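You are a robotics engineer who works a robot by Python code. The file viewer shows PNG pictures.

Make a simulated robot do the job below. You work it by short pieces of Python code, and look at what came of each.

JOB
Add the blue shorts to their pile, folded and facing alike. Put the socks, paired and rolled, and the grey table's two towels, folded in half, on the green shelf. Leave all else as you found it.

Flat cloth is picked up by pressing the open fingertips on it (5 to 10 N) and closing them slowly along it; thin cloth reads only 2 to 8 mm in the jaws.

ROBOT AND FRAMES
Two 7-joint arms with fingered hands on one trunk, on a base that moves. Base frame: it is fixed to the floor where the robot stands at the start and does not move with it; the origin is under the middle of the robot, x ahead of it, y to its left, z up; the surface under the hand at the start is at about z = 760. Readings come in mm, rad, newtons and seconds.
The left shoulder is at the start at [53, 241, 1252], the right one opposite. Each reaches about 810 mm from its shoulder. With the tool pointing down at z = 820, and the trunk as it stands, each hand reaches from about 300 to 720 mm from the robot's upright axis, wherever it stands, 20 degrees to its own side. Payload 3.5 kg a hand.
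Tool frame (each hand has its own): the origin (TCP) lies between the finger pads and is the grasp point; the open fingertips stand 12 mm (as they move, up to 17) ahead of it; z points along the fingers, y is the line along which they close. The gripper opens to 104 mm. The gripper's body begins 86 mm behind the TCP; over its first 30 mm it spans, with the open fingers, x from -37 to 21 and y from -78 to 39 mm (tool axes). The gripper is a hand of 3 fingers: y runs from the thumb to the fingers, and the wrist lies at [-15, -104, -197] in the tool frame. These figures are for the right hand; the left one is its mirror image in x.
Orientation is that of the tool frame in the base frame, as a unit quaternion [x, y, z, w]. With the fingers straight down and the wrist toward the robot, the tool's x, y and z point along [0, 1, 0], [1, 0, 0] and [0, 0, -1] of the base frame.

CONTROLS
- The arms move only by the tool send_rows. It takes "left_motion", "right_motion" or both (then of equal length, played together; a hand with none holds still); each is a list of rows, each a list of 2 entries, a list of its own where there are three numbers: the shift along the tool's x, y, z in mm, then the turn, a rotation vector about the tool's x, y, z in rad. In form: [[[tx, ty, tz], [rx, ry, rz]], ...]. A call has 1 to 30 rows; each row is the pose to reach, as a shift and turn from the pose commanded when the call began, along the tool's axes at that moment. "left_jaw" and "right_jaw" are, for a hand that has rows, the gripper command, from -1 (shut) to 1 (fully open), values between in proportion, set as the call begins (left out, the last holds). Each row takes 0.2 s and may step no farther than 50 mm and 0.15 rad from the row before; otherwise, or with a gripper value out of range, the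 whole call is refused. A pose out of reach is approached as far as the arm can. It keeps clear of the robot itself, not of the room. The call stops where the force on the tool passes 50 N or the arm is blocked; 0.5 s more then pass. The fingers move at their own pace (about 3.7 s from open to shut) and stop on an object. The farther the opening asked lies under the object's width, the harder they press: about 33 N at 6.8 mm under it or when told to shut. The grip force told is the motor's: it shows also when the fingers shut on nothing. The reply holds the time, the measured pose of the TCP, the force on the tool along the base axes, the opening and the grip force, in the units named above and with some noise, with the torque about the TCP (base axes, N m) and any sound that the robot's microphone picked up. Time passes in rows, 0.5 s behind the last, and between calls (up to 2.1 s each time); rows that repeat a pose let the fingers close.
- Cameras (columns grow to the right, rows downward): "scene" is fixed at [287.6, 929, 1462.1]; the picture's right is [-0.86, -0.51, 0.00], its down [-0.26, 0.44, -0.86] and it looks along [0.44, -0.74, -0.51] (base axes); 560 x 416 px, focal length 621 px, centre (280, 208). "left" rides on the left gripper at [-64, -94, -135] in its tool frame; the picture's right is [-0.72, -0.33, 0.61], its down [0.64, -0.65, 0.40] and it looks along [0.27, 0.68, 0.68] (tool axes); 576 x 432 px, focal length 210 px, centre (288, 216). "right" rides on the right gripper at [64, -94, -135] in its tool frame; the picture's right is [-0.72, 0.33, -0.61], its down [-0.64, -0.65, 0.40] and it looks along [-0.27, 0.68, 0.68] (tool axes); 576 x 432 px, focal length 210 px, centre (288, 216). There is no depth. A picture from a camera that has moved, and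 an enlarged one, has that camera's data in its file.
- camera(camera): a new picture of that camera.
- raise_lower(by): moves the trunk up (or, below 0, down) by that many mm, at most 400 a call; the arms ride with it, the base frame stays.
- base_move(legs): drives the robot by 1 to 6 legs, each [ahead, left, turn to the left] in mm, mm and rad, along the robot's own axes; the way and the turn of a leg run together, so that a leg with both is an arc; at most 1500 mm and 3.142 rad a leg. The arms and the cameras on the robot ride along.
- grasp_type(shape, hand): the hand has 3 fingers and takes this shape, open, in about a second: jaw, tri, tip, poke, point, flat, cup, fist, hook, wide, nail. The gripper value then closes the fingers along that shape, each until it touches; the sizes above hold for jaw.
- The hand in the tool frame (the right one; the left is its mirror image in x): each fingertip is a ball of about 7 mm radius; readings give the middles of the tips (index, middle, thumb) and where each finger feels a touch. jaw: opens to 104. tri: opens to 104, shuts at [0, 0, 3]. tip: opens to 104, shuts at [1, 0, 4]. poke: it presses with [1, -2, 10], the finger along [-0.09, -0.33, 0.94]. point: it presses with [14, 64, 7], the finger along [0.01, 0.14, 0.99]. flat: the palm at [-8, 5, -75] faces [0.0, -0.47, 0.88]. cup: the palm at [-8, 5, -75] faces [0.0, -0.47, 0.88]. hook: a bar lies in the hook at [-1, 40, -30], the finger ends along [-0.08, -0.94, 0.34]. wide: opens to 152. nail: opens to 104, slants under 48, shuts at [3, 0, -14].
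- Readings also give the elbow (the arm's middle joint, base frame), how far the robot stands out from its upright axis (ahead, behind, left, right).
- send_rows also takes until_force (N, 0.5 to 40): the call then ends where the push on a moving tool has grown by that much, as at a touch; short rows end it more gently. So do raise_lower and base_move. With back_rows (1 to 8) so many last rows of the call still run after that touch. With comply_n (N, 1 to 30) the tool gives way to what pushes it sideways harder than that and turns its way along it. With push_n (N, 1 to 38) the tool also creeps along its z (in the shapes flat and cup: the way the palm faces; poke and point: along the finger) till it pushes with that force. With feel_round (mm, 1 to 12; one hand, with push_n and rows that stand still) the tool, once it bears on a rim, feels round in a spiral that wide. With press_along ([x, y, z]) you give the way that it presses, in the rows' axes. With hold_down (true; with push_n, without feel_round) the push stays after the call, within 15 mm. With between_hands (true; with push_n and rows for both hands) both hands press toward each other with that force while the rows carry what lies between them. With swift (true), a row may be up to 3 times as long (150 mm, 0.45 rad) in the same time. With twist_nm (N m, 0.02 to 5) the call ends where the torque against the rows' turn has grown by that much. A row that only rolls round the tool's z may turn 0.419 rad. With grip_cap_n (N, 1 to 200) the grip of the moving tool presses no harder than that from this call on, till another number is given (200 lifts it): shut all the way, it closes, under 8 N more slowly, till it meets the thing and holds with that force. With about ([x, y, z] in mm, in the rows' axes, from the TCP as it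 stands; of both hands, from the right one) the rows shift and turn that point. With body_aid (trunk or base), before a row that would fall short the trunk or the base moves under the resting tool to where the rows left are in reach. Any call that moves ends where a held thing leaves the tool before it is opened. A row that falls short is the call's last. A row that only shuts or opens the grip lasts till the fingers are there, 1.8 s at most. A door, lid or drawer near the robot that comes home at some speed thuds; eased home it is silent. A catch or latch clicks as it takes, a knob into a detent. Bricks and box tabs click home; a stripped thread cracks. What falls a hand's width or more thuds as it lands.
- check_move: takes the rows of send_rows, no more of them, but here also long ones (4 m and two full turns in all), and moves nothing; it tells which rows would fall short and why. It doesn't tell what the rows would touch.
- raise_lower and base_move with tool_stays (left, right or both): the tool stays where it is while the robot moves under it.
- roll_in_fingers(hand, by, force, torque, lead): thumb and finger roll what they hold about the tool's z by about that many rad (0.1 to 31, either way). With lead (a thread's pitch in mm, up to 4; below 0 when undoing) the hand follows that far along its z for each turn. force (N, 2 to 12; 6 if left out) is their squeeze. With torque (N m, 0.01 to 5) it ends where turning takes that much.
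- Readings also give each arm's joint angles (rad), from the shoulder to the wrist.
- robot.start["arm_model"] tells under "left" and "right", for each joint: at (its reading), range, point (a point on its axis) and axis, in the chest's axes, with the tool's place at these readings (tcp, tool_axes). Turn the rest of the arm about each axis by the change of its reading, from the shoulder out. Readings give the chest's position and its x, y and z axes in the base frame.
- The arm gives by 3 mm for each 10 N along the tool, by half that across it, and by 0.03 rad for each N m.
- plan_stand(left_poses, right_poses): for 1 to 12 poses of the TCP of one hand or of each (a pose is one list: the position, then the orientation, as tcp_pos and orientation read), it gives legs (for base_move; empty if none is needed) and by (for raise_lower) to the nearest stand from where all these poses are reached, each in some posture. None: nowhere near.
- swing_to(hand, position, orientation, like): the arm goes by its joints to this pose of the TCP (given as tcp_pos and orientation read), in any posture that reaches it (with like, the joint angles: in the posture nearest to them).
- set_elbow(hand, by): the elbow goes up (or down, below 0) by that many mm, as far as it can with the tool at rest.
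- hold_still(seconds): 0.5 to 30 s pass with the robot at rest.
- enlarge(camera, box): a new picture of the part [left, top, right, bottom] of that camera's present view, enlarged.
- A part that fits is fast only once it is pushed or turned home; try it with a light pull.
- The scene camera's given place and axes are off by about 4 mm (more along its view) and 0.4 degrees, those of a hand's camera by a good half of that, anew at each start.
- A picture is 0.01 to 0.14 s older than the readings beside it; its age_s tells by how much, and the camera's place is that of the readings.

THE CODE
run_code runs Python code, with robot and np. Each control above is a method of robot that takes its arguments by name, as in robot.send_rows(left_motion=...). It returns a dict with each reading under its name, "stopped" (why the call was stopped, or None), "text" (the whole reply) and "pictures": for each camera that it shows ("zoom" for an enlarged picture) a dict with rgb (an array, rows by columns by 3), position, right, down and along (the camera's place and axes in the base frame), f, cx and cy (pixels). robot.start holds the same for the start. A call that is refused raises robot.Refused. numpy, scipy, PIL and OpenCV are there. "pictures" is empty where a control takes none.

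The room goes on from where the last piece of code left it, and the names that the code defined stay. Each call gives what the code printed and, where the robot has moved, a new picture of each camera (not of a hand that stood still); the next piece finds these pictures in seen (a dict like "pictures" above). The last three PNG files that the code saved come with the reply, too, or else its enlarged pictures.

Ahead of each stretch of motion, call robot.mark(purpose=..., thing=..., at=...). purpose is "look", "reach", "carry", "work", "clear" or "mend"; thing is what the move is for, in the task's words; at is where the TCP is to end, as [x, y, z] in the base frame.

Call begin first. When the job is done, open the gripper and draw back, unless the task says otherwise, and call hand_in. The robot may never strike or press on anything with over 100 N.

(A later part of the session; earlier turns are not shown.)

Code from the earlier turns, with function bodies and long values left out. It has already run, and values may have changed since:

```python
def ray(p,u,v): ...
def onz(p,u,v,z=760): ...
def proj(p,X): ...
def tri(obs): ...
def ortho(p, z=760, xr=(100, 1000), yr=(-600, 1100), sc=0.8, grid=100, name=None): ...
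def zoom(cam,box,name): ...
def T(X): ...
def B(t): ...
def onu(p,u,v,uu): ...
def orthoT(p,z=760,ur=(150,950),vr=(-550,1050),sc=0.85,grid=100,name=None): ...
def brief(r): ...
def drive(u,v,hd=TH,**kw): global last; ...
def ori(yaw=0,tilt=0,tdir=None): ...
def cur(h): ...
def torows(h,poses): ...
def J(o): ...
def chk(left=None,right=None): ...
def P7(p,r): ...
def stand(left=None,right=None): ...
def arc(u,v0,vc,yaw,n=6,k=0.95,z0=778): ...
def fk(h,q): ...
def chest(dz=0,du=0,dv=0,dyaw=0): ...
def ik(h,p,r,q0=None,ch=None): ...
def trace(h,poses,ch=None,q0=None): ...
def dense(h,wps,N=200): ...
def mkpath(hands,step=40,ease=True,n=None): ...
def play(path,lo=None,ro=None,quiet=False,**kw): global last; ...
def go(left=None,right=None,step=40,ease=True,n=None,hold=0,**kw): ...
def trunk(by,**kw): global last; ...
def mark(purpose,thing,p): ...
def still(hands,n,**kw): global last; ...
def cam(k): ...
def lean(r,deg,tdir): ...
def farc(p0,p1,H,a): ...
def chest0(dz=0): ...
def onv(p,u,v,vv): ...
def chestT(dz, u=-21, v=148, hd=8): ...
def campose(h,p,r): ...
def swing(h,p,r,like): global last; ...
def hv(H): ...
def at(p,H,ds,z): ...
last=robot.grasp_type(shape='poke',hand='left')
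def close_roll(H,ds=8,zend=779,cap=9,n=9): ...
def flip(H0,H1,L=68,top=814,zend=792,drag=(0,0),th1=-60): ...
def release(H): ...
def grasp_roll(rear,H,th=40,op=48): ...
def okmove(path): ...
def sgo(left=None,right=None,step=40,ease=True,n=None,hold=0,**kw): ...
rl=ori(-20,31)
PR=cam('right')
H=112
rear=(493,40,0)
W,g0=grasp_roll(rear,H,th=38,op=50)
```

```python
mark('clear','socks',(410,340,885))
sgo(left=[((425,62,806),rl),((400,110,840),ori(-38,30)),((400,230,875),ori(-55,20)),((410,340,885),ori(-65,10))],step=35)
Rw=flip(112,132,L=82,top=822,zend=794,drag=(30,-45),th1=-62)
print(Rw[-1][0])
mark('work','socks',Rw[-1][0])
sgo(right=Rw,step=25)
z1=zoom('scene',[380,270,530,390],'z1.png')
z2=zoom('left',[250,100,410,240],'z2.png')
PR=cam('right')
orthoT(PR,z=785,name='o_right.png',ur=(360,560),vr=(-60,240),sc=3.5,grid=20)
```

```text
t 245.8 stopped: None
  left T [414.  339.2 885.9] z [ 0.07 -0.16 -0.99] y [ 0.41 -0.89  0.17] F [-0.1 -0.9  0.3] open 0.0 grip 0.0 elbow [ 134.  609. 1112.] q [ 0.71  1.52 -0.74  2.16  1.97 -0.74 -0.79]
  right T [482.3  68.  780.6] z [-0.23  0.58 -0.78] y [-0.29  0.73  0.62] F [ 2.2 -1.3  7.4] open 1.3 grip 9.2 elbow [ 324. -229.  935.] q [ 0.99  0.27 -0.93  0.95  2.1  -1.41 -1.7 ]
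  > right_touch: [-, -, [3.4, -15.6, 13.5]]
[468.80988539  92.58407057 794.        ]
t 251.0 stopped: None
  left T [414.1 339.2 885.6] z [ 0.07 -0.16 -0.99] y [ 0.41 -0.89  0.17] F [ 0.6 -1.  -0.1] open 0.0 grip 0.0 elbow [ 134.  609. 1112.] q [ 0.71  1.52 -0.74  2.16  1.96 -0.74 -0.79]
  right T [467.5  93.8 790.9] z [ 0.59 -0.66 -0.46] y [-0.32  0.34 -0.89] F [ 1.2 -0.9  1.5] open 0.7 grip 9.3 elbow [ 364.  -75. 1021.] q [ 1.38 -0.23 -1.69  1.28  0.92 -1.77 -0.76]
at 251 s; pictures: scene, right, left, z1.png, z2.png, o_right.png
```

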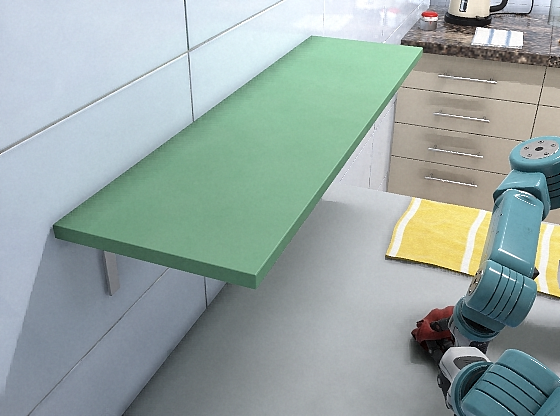

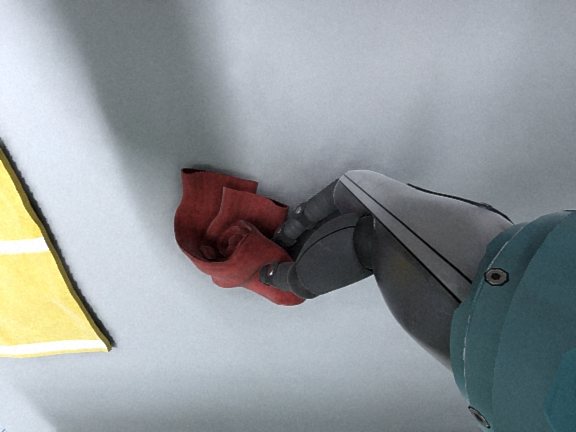

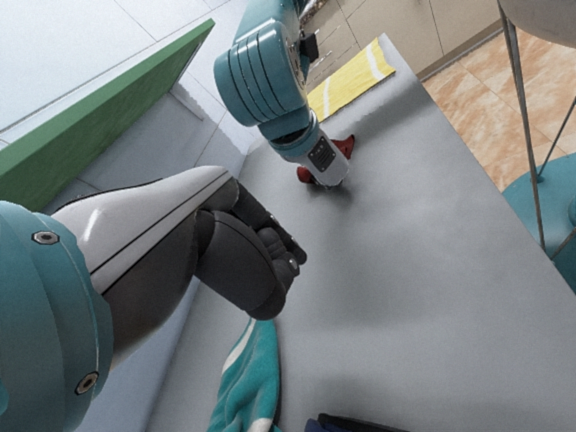

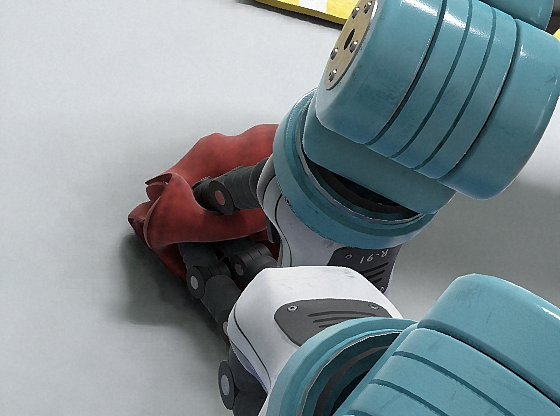

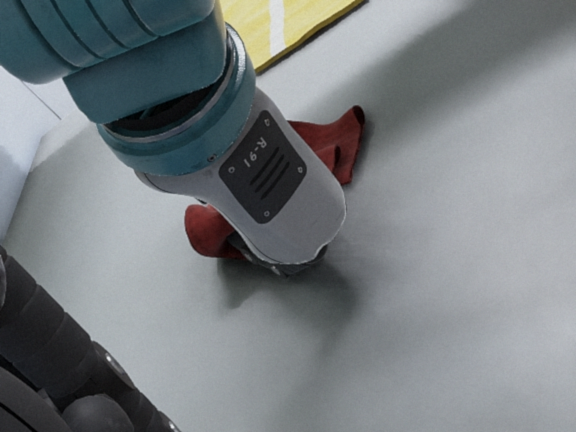

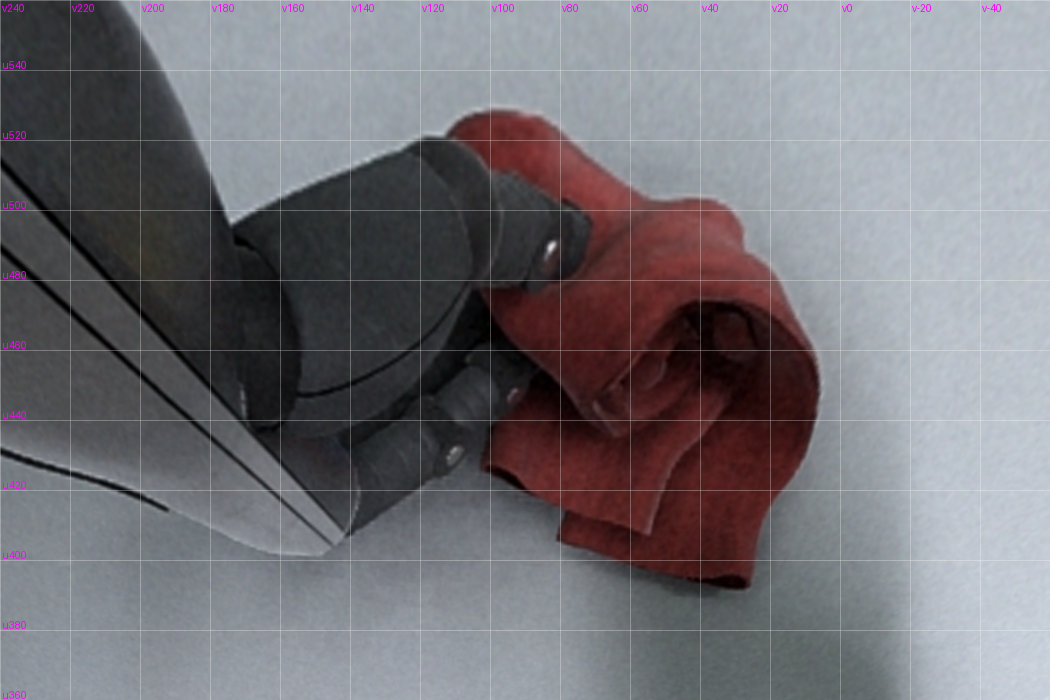

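```python
sgo(right=[((478,78,790),ori(105,-58)),((468,45,789),ori(82,-56)),((445,12,788),ori(72,-56))],step=20)
z1=zoom('scene',[400,250,550,370],'z1.png')
z2=zoom('left',[250,80,410,220],'z2.png')
PR=cam('right')
orthoT(PR,z=780,name='o_right.png',ur=(340,540),vr=(-120,160),sc=3.5,grid=20)
```

```text
t 254.7 stopped: None
  left T [414.2 339.2 885.5] z [ 0.07 -0.16 -0.99] y [ 0.41 -0.89  0.17] F [ 0.1 -0.6  0.7] open 0.0 grip 0.0 elbow [ 134.  609. 1112.] q [ 0.71  1.52 -0.74  2.16  1.97 -0.74 -0.79]
  right T [445.4  11.7 787.8] z [-0.25 -0.78 -0.57] y [ 0.17  0.54 -0.82] F [0.4 1.2 0.7] open 0.7 grip 8.5 elbow [ 383. -149. 1027.] q [ 1.42  0.02 -1.58  1.26  1.24 -1.78  0.  ]
at 255 s; pictures: scene, right, z1.png, z2.png, o_right.png
```

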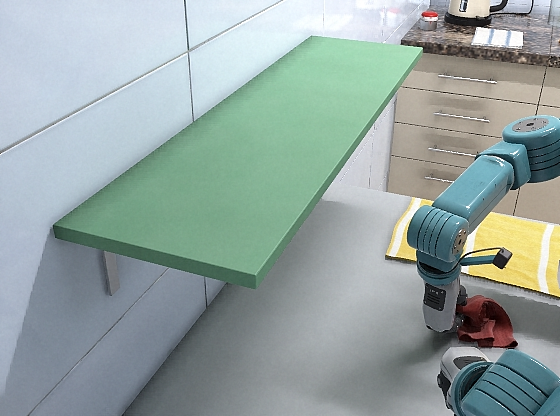

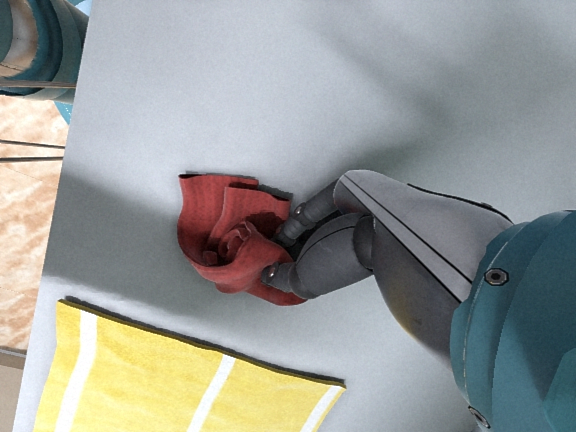

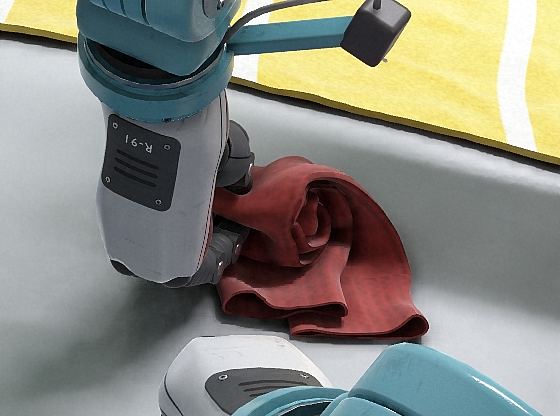

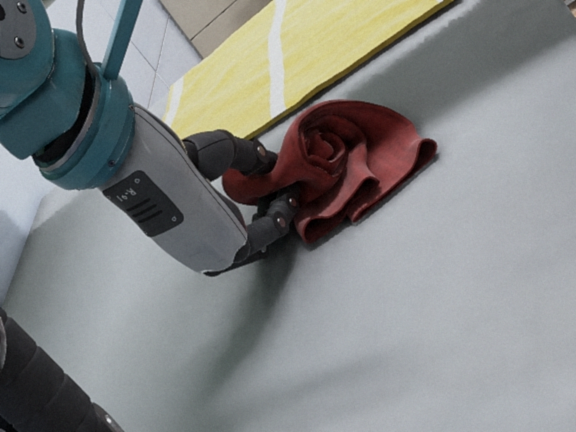

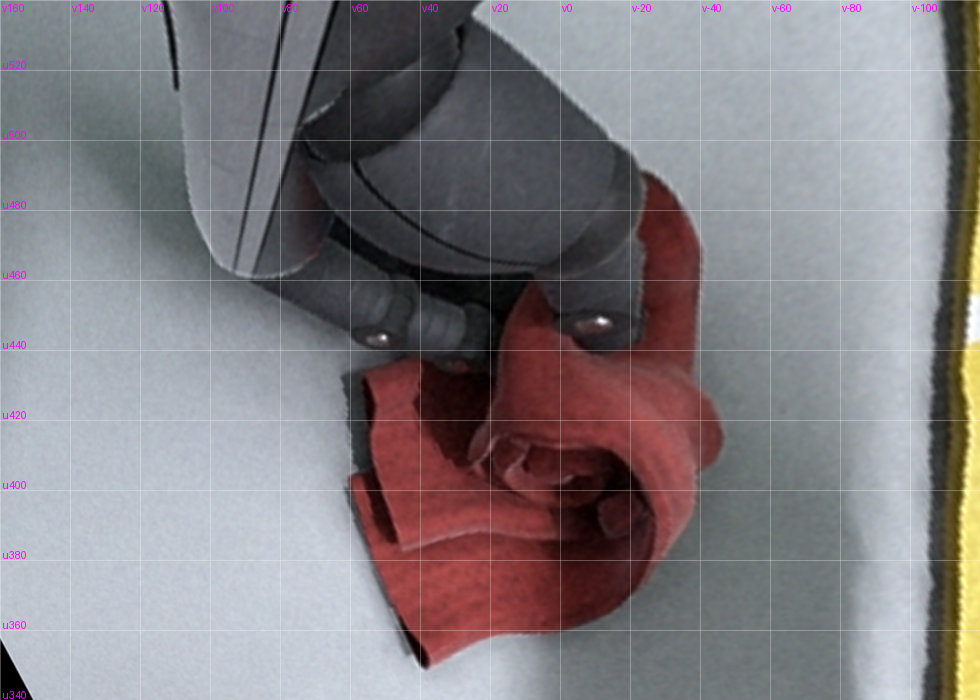

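```python
rl=ori(-66,42)
mark('mend','socks',(439,58,790))
sgo(right=[((448,5,789),ori(45,-50)),((450,0,789),ori(20,-46))],left=[((420,260,860),ori(-66,26)),((425,175,820),rl)],step=22)
z1=zoom('scene',[400,250,550,370],'z1.png')
z2=zoom('left',[230,150,410,310],'z2.png')
PR=cam('right')
orthoT(PR,z=768,name='o_right.png',ur=(340,540),vr=(-120,160),sc=3.5,grid=20)
```

```text
t 258.3 stopped: None
  left T [425.2 174.9 819.7] z [ 0.27 -0.61 -0.75] y [ 0.3  -0.68  0.67] F [ 0.2 -2.2  1.9] open 0.0 grip 0.1 elbow [145. 551. 954.] q [ 0.33  0.99 -0.7   2.05  2.19 -0.37 -1.44]
  right T [ 4.502e+02 -3.000e-01  7.886e+02] z [-0.68 -0.25 -0.69] y [ 0.65  0.23 -0.72] F [0.  1.7 0. ] open 0.7 grip 8.5 elbow [ 372. -227. 1011.] q [ 1.33  0.27 -1.37  1.42  1.26 -1.7   0.76]
at 259 s; pictures: scene, right, left, z1.png, z2.png, o_right.png
```

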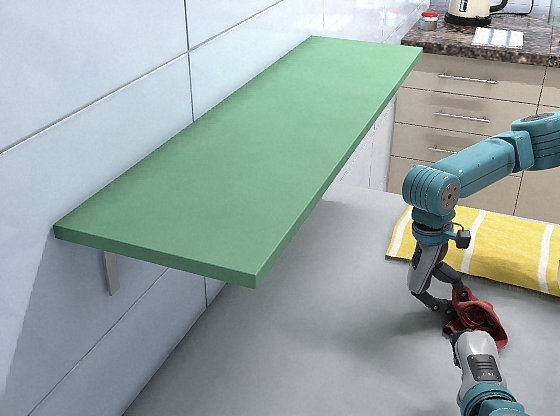

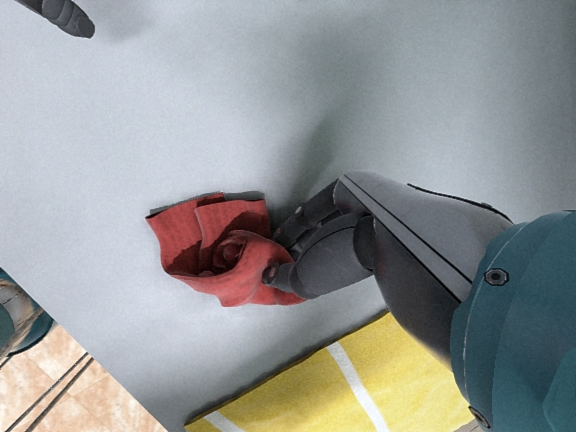

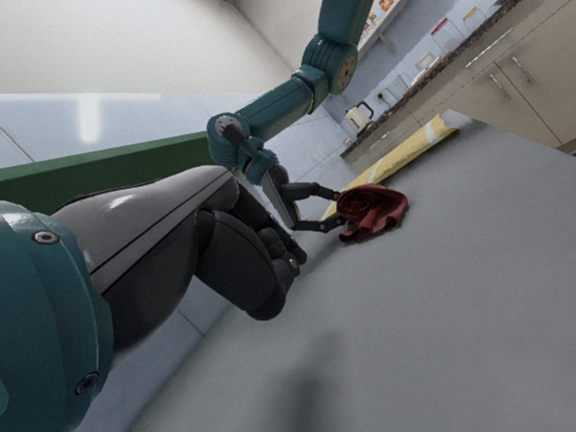

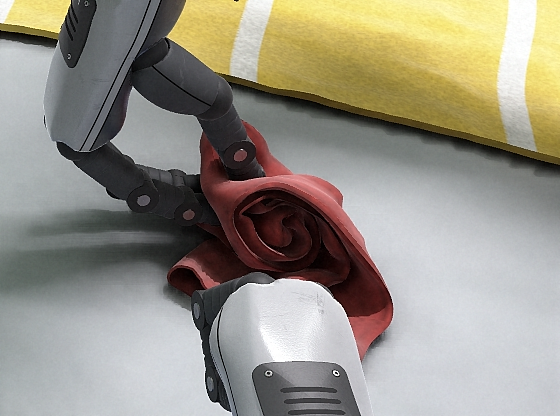

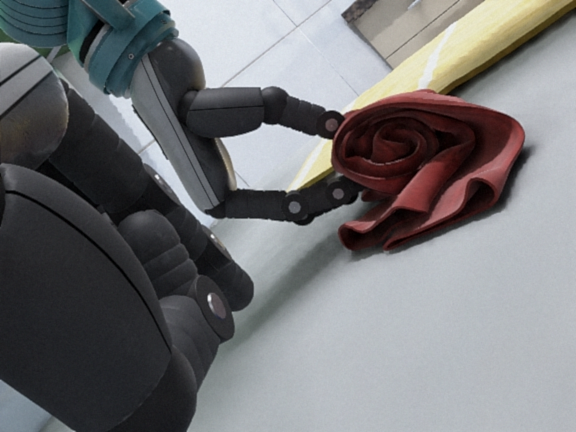

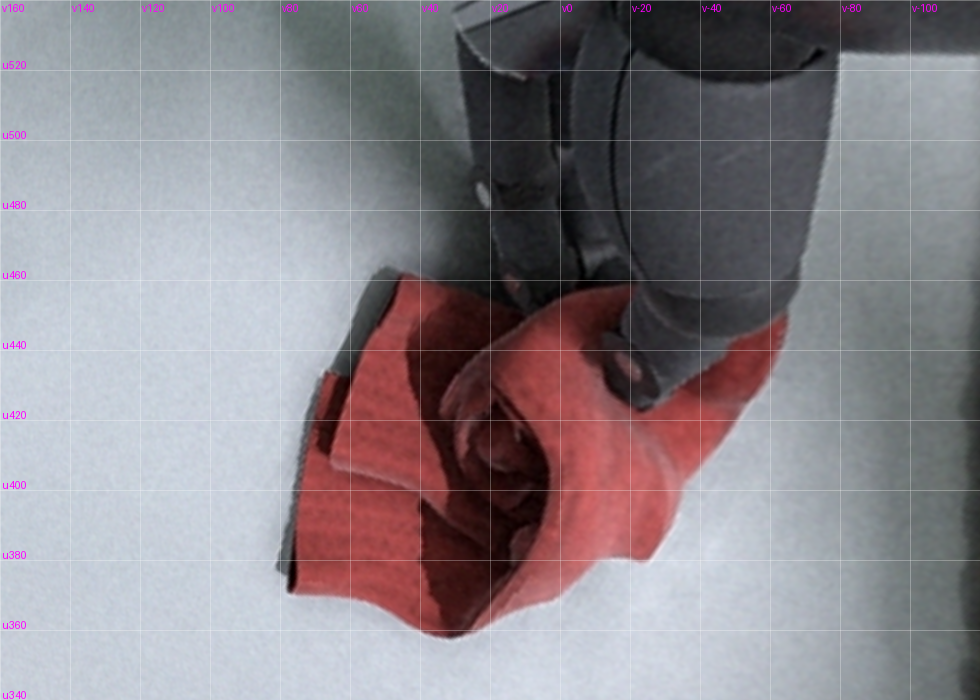

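```python
rl=ori(-54,42)
sgo(left=[((390,105,805),ori(-58,42)),((377,69,782),rl)],step=25)
sgo(left=[((377,68,765),rl)],step=4,ease=False,until_force=3)
sgo(right=[((447,12,800),ori(38,-48)),((436,32,801),ori(60,-52)),((426,50,794),ori(80,-56))],step=18)
z1=zoom('scene',[400,250,550,370],'z1.png')
z2=zoom('left',[230,150,410,310],'z2.png')
PR=cam('right')
orthoT(PR,z=778,name='o_right.png',ur=(340,540),vr=(-120,160),sc=3.5,grid=20)
```

```text
t 262.7 stopped: None
  left T [376.   69.4 782.4] z [ 0.39 -0.54 -0.74] y [ 0.44 -0.6   0.67] F [ 0.3 -2.1  1.9] open 0.0 grip 0.0 elbow [206. 511. 932.] q [ 0.68  0.83 -1.5   2.16  2.18  0.45 -1.54]
  right T [ 4.502e+02 -2.000e-01  7.888e+02] z [-0.68 -0.25 -0.69] y [ 0.65  0.23 -0.72] F [-0.4  1.9  0.2] open 0.7 grip 9.5 elbow [ 372. -227. 1011.] q [ 1.33  0.27 -1.37  1.42  1.26 -1.7   0.76]
t 264.5 stopped: stopped in row 5 (left hand): the force on the tool changed by as much as was asked; the commanded pose now lies on the row's line, as far along as the tool got
  left T [377.6  68.6 769.6] z [ 0.39 -0.54 -0.74] y [ 0.44 -0.6   0.67] F [ 0.2 -2.4  3.3] open 0.0 grip 0.0 elbow [204. 508. 927.] q [ 0.65  0.81 -1.48  2.12  2.13  0.43 -1.51]
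  right T [ 4.500e+02 -2.000e-01  7.887e+02] z [-0.68 -0.25 -0.69] y [ 0.65  0.23 -0.72] F [ 0.1  1.5 -0.1] open 0.7 grip 9.0 elbow [ 372. -227. 1011.] q [ 1.33  0.27 -1.37  1.42  1.26 -1.7   0.76]
t 268.9 stopped: None
  left T [377.7  68.5 770. ] z [ 0.39 -0.54 -0.74] y [ 0.44 -0.6   0.67] F [ 0.4 -2.3  3.4] open 0.0 grip 0.0 elbow [204. 508. 927.] q [ 0.66  0.81 -1.48  2.12  2.13  0.43 -1.51]
  right T [425.9  49.5 794. ] z [-0.14 -0.81 -0.56] y [ 0.1   0.55 -0.83] F [0.2 0.5 0.6] open 0.7 grip 9.1 elbow [ 377. -117. 1026.] q [ 1.4  -0.09 -1.58  1.26  1.22 -1.81 -0.02]
at 269 s; pictures: scene, right, left, z1.png, z2.png, o_right.png
```

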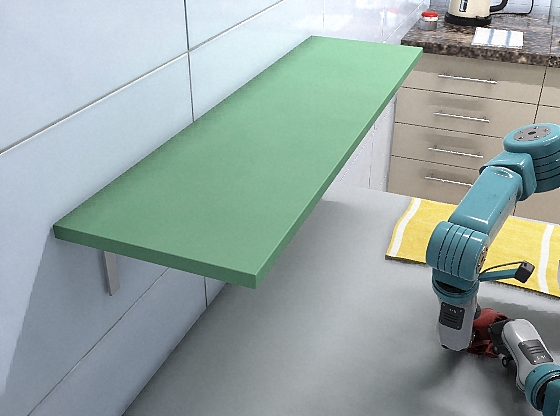

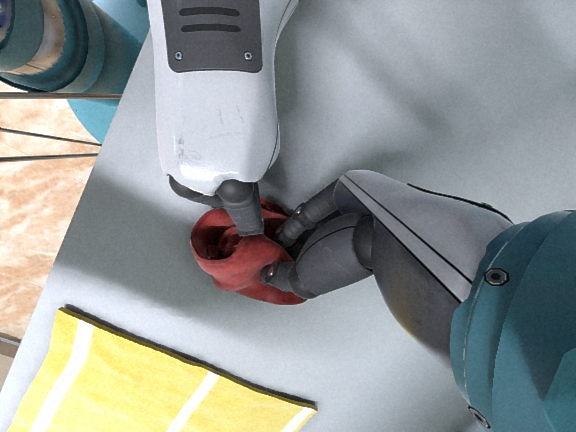

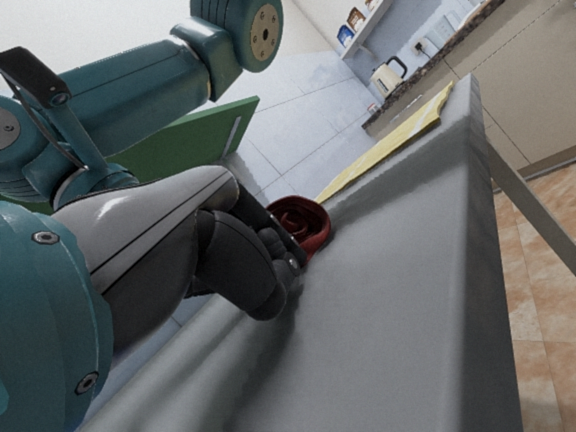

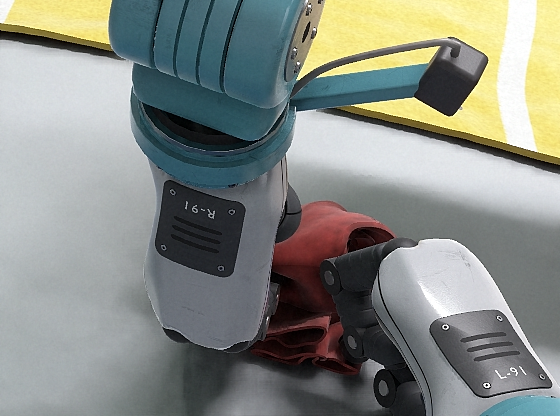

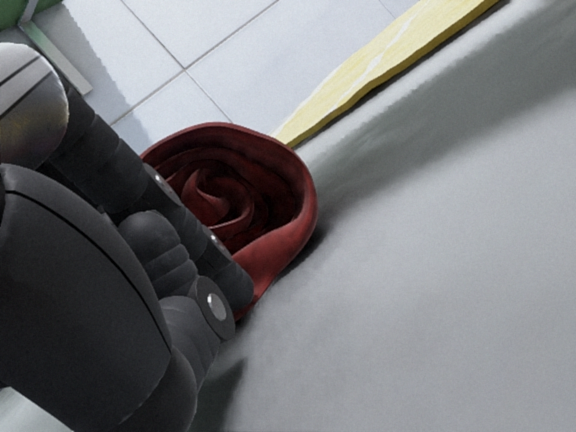

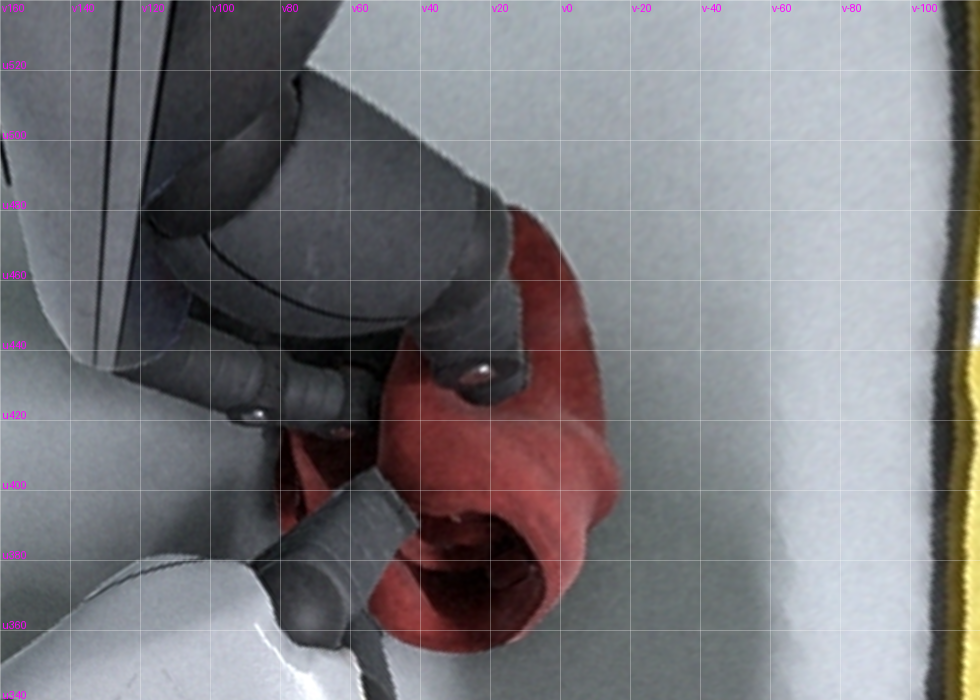

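```python
mark('clear','socks',(427,58,840))
p1=cur('right')[0];H=80
sgo(right=[(at(p1,H,1,796),ori(H,-57)),(at(p1,H,3,799),ori(H,-57))+(),(at(p1,H,18,810)+[3,0,0],ori(H,-52)),(at(p1,H,12,845)+[8,0,0],ori(H,-25))],n=10,ro=16)
z1=zoom('scene',[400,270,550,390],'z1.png')
z2=zoom('left',[230,150,410,310],'z2.png')
PR=cam('right')
orthoT(PR,z=782,name='o_right.png',ur=(340,540),vr=(-120,160),sc=3.5,grid=20)
```

```text
t 271.6 stopped: None
  left T [377.8  68.6 769.9] z [ 0.39 -0.54 -0.74] y [ 0.44 -0.6   0.67] F [-0.  -2.2  4.1] open 0.0 grip 0.0 elbow [204. 508. 927.] q [ 0.65  0.81 -1.48  2.12  2.13  0.43 -1.51]
  right T [436.7  62.1 845.4] z [-0.08 -0.42 -0.9 ] y [ 0.15  0.89 -0.43] F [-0.2  0.5 -0.1] open 13.9 grip 0.0 elbow [ 383. -220. 1038.] q [ 1.43  0.26 -1.39  1.73  1.27 -1.5   0.02]
at 272 s; pictures: scene, right, z1.png, z2.png, o_right.png
```

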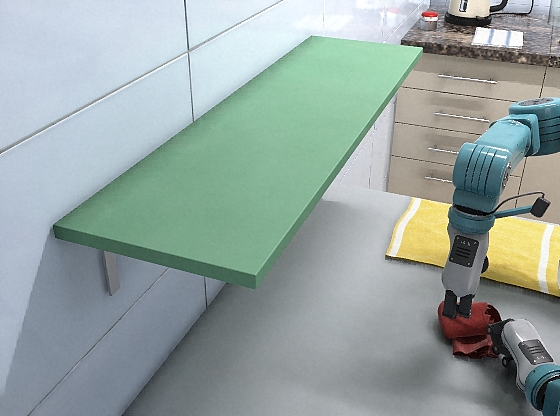

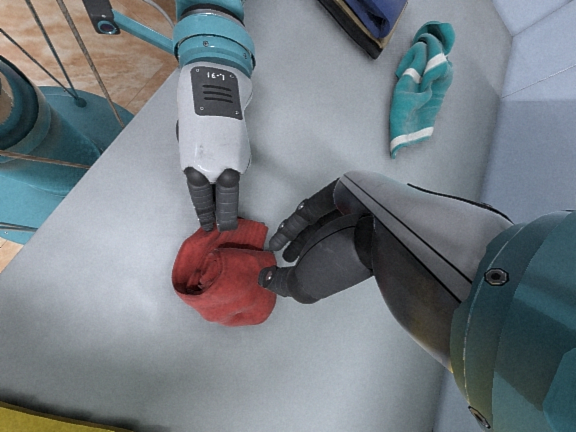

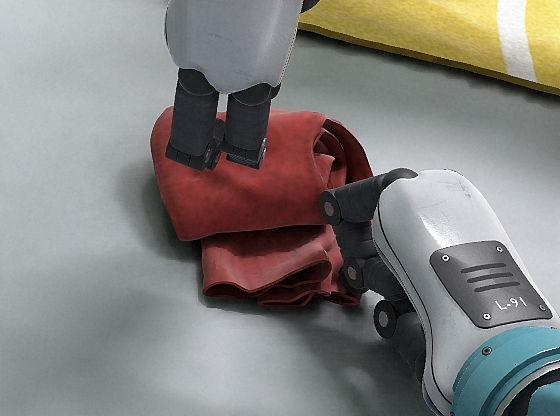

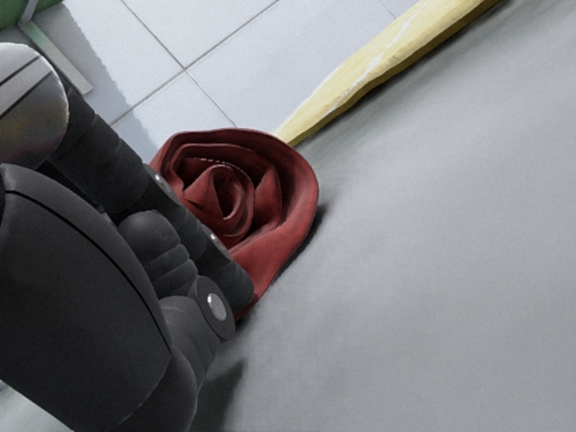

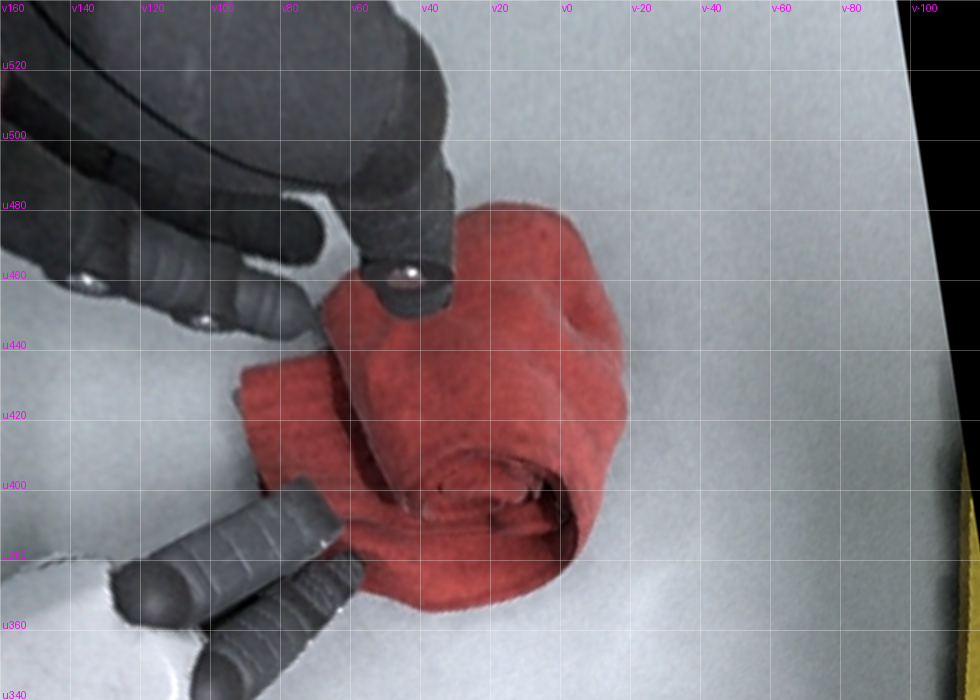

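```python
mark('reach','socks',(430,10,795))
H=103;rear=(432,-13,0)
W,g0=grasp_roll(rear,H,th=35,op=58)
W[0]=(at(rear,H,35,850),ori(95,0))
sgo(left=[((373,76,795),ori(-56,42)),((410,175,835),ori(-66,38)),((400,350,890),ori(-65,10))],step=35)
sgo(right=W,step=30,ro=58)
z3=zoom('right',[160,170,340,330],'z3.png')
z1=zoom('scene',[400,270,550,390],'z1.png')
```

```text
t 274.4 stopped: None
  left T [398.1 350.3 890.1] z [ 0.08 -0.16 -0.98] y [ 0.42 -0.89  0.18] F [ 0.8 -0.7 -0.2] open 0.0 grip 0.0 elbow [ 114.  611. 1133.] q [ 1.08  1.62 -1.15  2.21  2.05 -0.69 -0.88]
  right T [436.6  62.1 845.4] z [-0.08 -0.42 -0.9 ] y [ 0.15  0.89 -0.43] F [-0.4  1.   0.3] open 13.9 grip 0.1 elbow [ 383. -220. 1038.] q [ 1.43  0.25 -1.39  1.73  1.27 -1.51  0.03]
t 277.4 stopped: None
  left T [398.  349.8 890.1] z [ 0.08 -0.16 -0.98] y [ 0.42 -0.89  0.18] F [ 0.6 -1.  -0.4] open 0.0 grip 0.1 elbow [ 114.  611. 1133.] q [ 1.08  1.62 -1.15  2.21  2.05 -0.68 -0.88]
  right T [427.6   5.5 793.4] z [-0.12  0.56 -0.82] y [-0.18  0.8   0.57] F [ 1.7 -1.7  4.8] open 56.1 grip 0.1 elbow [ 256. -341.  934.] q [ 0.8   0.67 -0.93  1.56  2.13 -1.12 -1.51]
  > right_touch: [-, -, [3.9, -40.2, 11.9]]
at 278 s; pictures: scene, right, left, z3.png, z1.png
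```

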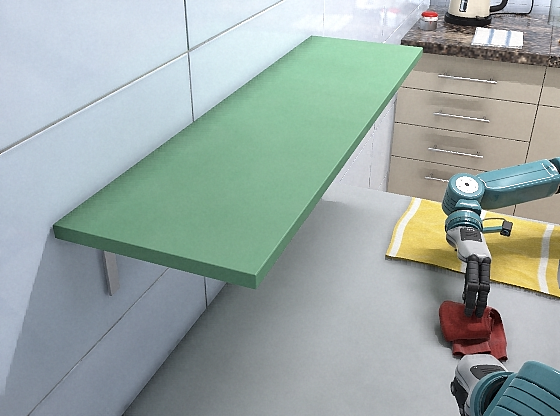

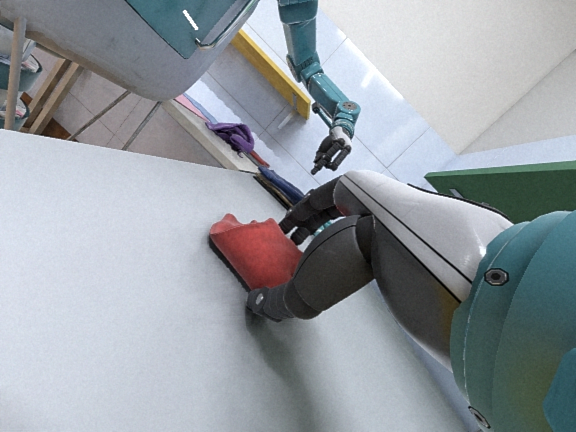

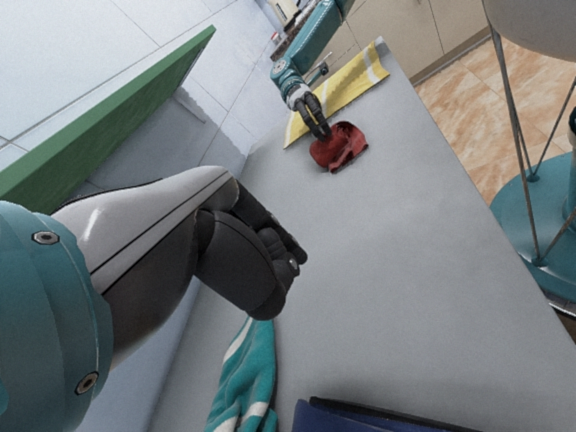

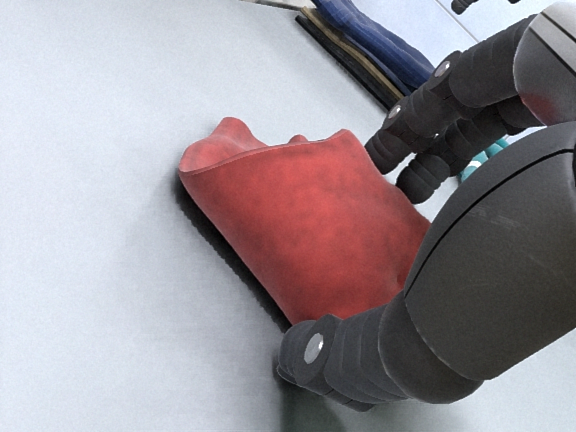

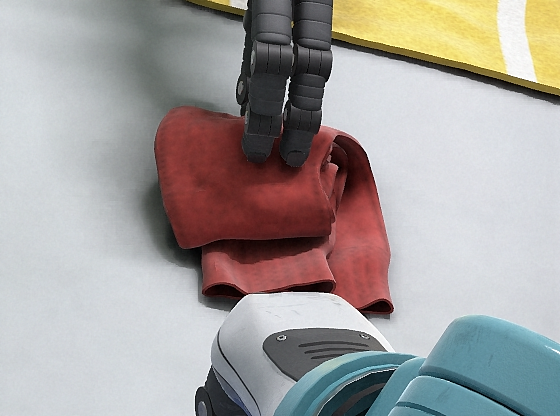

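```python
close_roll(H,ds=17,zend=780,n=11)
p0=cur('right')[0]
Rw=[(at(p0,116,ds,z),ori(Hh,t)) for t,ds,z,Hh in [(24,3,792,103),(0,18,808,104),(-26,40,808,106),(-48,60,796,108)]]
mark('work','socks',Rw[-1][0])
sgo(right=Rw,step=25)
z1=zoom('scene',[420,280,560,400],'z1.png')
z2=zoom('left',[270,90,410,210],'z2.png')
PR=cam('right')
orthoT(PR,z=782,name='o_right.png',ur=(320,520),vr=(-100,180),sc=3.5,grid=20)
```

```text
t 280.5 stopped: None
  left T [397.7 349.7 890.1] z [ 0.08 -0.16 -0.98] y [ 0.42 -0.89  0.18] F [ 0.8 -1.  -0.4] open 0.0 grip 0.0 elbow [ 115.  611. 1133.] q [ 1.08  1.62 -1.15  2.21  2.05 -0.68 -0.88]
  right T [423.9  21.8 782.6] z [-0.12  0.56 -0.82] y [-0.18  0.8   0.57] F [ 1.  -3.3  9.7] open 4.0 grip 8.5 elbow [ 259. -332.  929.] q [ 0.8   0.63 -0.97  1.54  2.12 -1.08 -1.52]
  > right_touch: [-, -, [2.7, -20.9, 12.6]]
t 284.9 stopped: None
  left T [398.1 350.  890. ] z [ 0.08 -0.16 -0.98] y [ 0.42 -0.89  0.18] F [ 0.8 -1.1 -0.2] open 0.0 grip 0.0 elbow [ 114.  611. 1133.] q [ 1.08  1.62 -1.15  2.21  2.05 -0.68 -0.88]
  right T [397.3  76.7 792.2] z [ 0.23 -0.71 -0.67] y [-0.21  0.64 -0.74] F [ 0.2 -0.3  1.6] open 2.6 grip 8.8 elbow [ 381. -124. 1032.] q [ 1.44 -0.06 -1.67  1.55  1.2  -1.68 -0.24]
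at 286 s; pictures: scene, right, z1.png, z2.png, o_right.png
```

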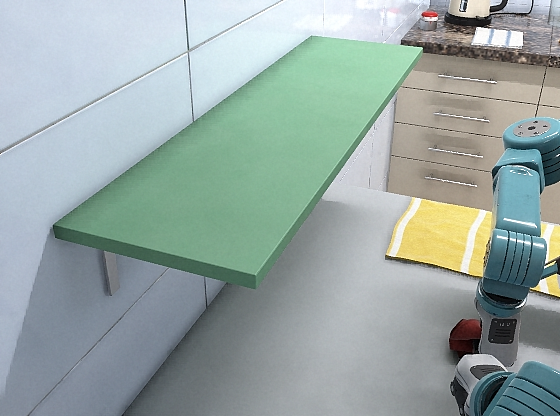

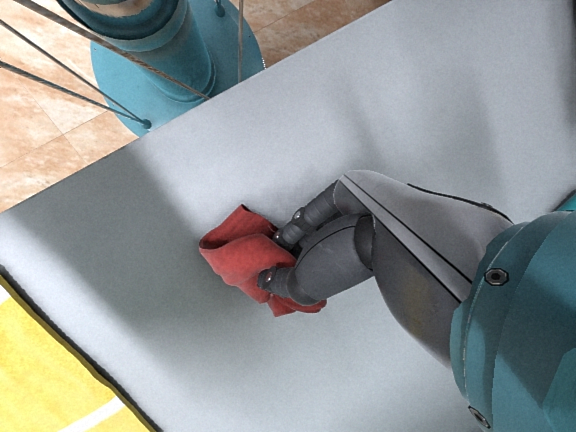

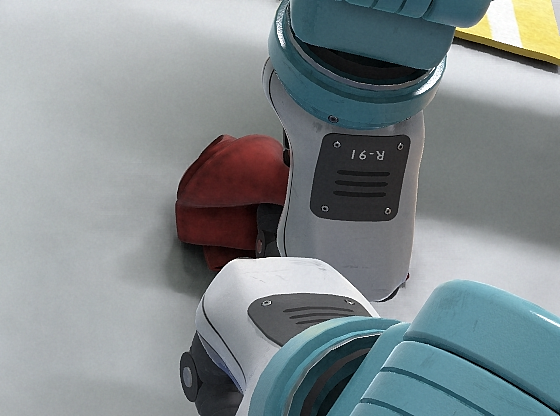

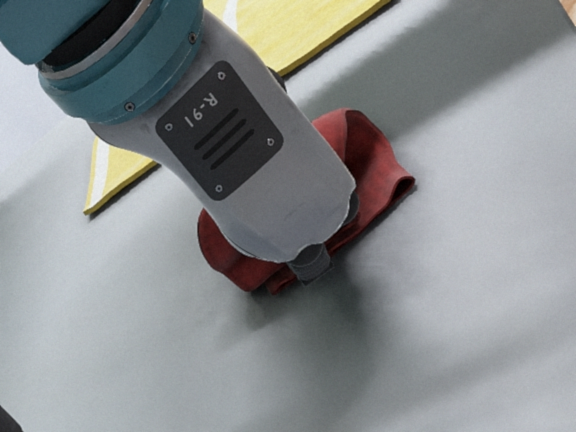

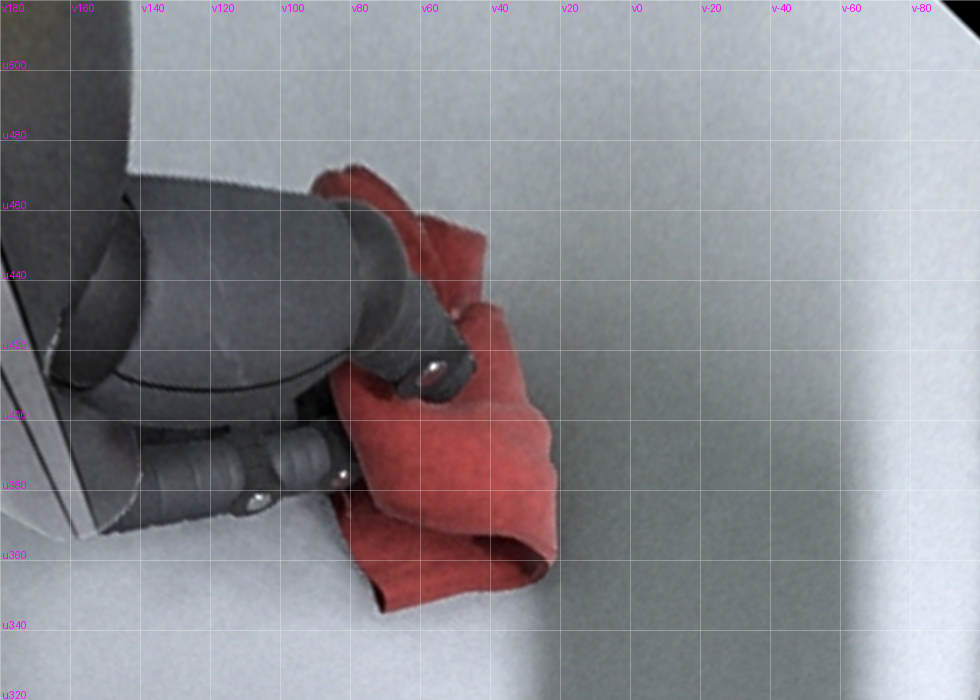

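```python
mark('clear','socks',(410,60,850))
p1=cur('right')[0];H=108
sgo(right=[(at(p1,H,1,794),ori(H,-48)),(at(p1,H,3,797),ori(H,-48)),(at(p1,H,18,812),ori(H,-44)),(at(p1,H,10,850),ori(100,-22))],n=10,ro=22)
z1=zoom('scene',[420,280,560,400],'z1.png')
z2=zoom('left',[290,100,410,210],'z2.png')
PR=cam('right')
orthoT(PR,z=785,name='o_right.png',ur=(320,520),vr=(-100,180),sc=3.5,grid=20)
```

```text
t 288.5 stopped: None
  left T [398.2 350.  890. ] z [ 0.08 -0.16 -0.98] y [ 0.42 -0.89  0.18] F [ 0.4 -1.1 -0.1] open 0.0 grip 0.1 elbow [ 114.  611. 1133.] q [ 1.08  1.63 -1.15  2.21  2.06 -0.69 -0.88]
  right T [394.8  85.6 849.3] z [ 0.06 -0.37 -0.93] y [-0.16  0.91 -0.37] F [ 0.8  0.1 -0.4] open 23.8 grip 0.1 elbow [ 384. -209. 1031.] q [ 1.41  0.22 -1.39  1.83  1.31 -1.49 -0.18]
at 289 s; pictures: scene, right, z1.png, z2.png, o_right.png
```

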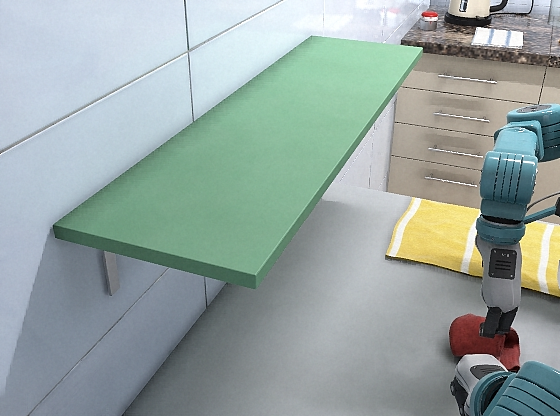

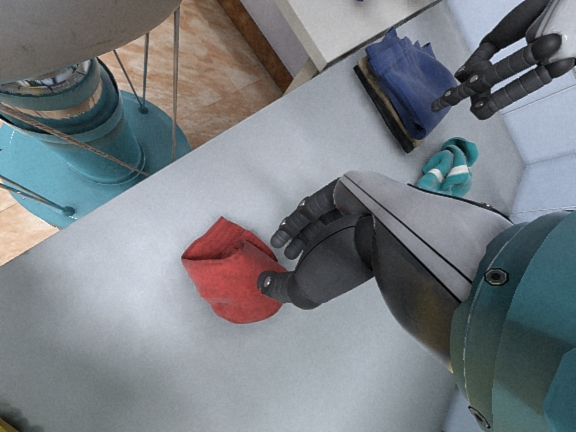

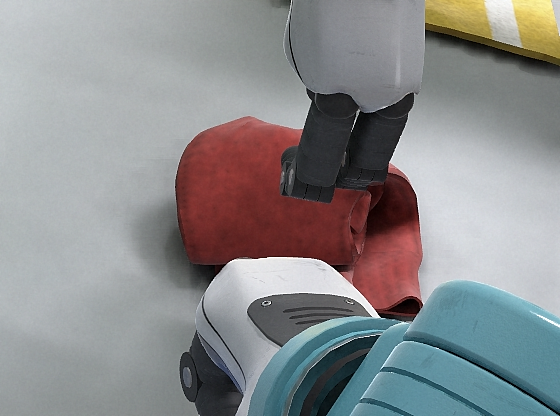

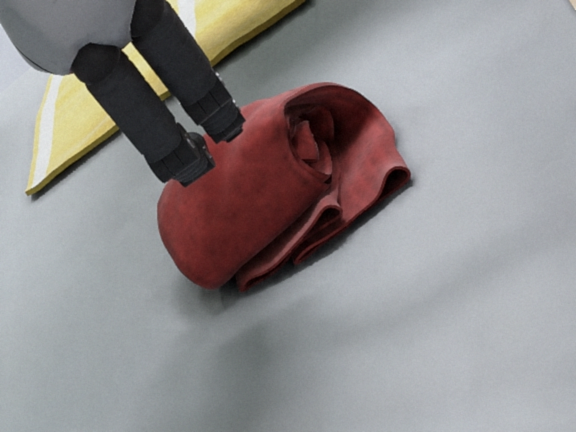

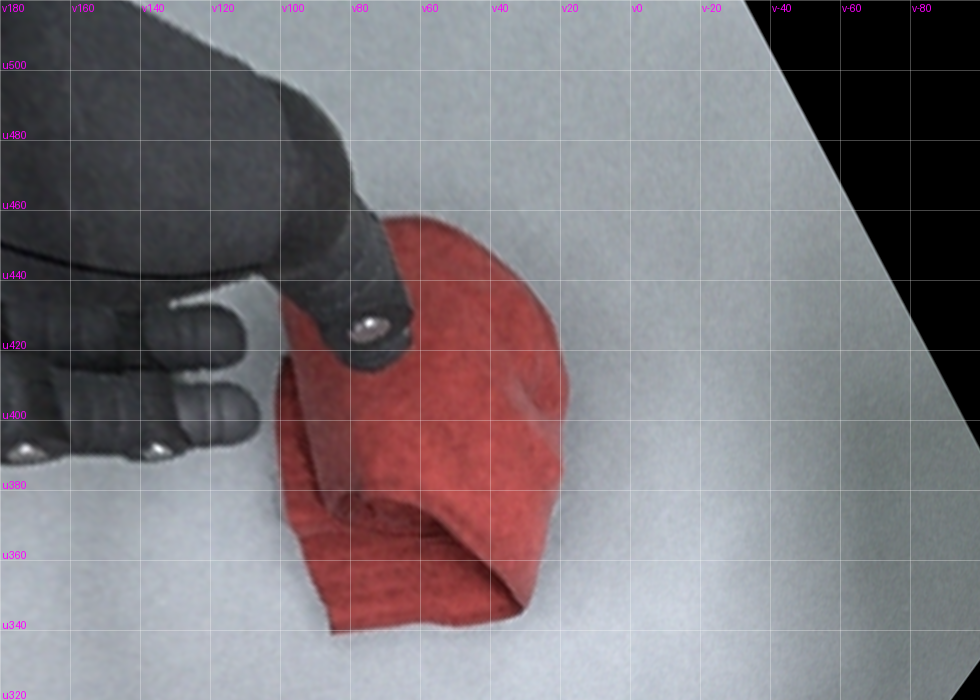

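```python
mark('reach','socks',(402,60,777))
sgo(right=[((400,72,862),ori(55,-8)),((404,60,850),ori(9,0))],step=30,ro=104,hold=2)
sgo(right=[((404,60,810),ori(8)),((403,60,777),ori(8))],step=14)
z1=zoom('scene',[420,280,560,400],'z1.png')
z2=zoom('left',[290,100,410,210],'z2.png')
```

```text
t 292.8 stopped: None
  left T [398.1 350.  890. ] z [ 0.08 -0.16 -0.98] y [ 0.42 -0.89  0.18] F [ 0.3 -0.7 -0.5] open 0.0 grip 0.0 elbow [ 114.  611. 1133.] q [ 1.08  1.62 -1.15  2.21  2.05 -0.68 -0.88]
  right T [403.   60.4 850.2] z [ 0.  0. -1.] y [0.99 0.16 0.  ] F [0.8 0.2 0.7] open 94.1 grip 0.1 elbow [ 341. -235.  959.] q [ 1.13  0.3  -1.36  2.27  0.39 -1.91  1.4 ]
t 294.7 stopped: None
  left T [398.2 350.  890. ] z [ 0.08 -0.16 -0.98] y [ 0.42 -0.89  0.18] F [ 0.2 -0.7 -0.5] open 0.0 grip 0.0 elbow [ 114.  611. 1133.] q [ 1.08  1.62 -1.15  2.21  2.05 -0.69 -0.88]
  right T [403.7  59.5 776.8] z [ 0. -0. -1.] y [0.99 0.14 0.  ] F [1.8 0.9 0.6] open 94.1 grip 0.1 elbow [ 320. -247.  935.] q [ 1.03  0.34 -1.5   2.15  0.23 -1.74  1.45]
at 295 s; pictures: scene, right, z1.png, z2.png
```

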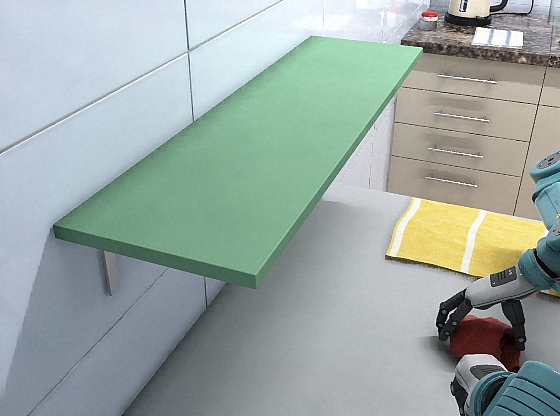

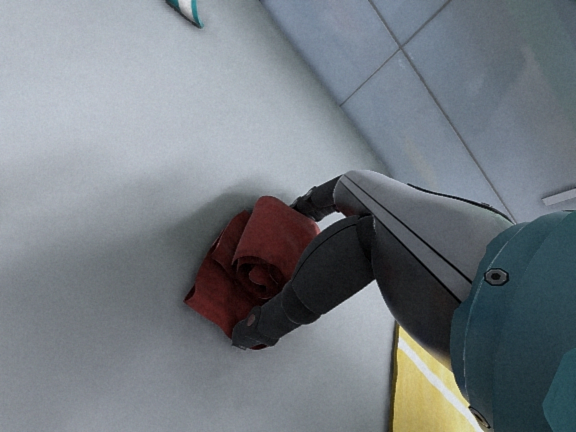

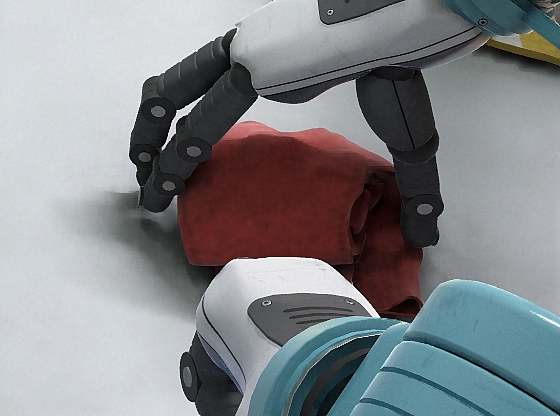

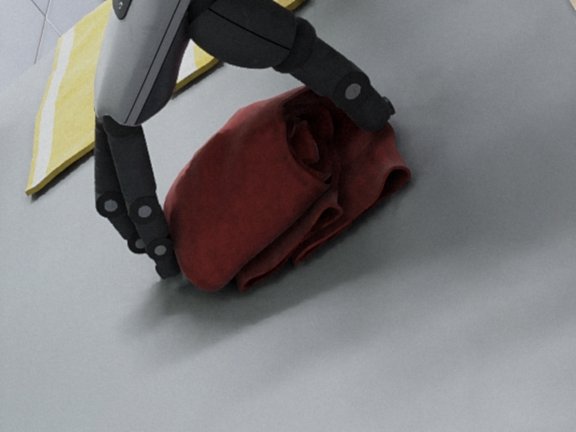

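```python
p,r_=cur('right')
sgo(right=[(p+[0,0,-4.5],r_)],n=2)
p,r_=cur('right')
play({'right':[(p+[0.5*i,0,0.1*i],r_) for i in range(1,11)]},ro=52,grip_cap_n=9)
print(last['right_fingertips'])
z1=zoom('scene',[420,280,560,400],'z1.png')
z2=zoom('left',[290,100,410,210],'z2.png')
z3=zoom('right',[160,170,360,370],'z3.png')
```

```text
t 298.1 stopped: None
  left T [398.1 350.  890. ] z [ 0.08 -0.16 -0.98] y [ 0.42 -0.89  0.18] F [ 0.4 -0.6 -0.5] open 0.0 grip 0.1 elbow [ 114.  611. 1133.] q [ 1.08  1.62 -1.15  2.21  2.05 -0.69 -0.88]
  right T [403.7  59.8 772.4] z [ 0.  0. -1.] y [0.99 0.14 0.  ] F [0.8 0.1 0.8] open 94.1 grip 0.1 elbow [ 318. -247.  934.] q [ 1.03  0.34 -1.51  2.14  0.22 -1.72  1.45]
t 301.4 stopped: None
  left T [398.1 350.  890. ] z [ 0.08 -0.16 -0.98] y [ 0.42 -0.89  0.18] F [ 0.2 -0.6 -0.6] open 0.0 grip 0.1 elbow [ 114.  611. 1133.] q [ 1.08  1.62 -1.15  2.21  2.05 -0.69 -0.88]
  right T [408.2  59.5 773.8] z [ 0.  0. -1.] y [0.99 0.14 0.  ] F [0.5 0.3 0.3] open 37.6 grip 0.6 elbow [ 319. -248.  936.] q [ 1.03  0.35 -1.5   2.14  0.23 -1.72  1.44]
[[6.7, 26.0, 4.3], [-10.1, 24.4, 2.6], [-0.5, -27.5, 3.2]]
at 302 s; pictures: scene, right, z1.png, z2.png, z3.png
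```

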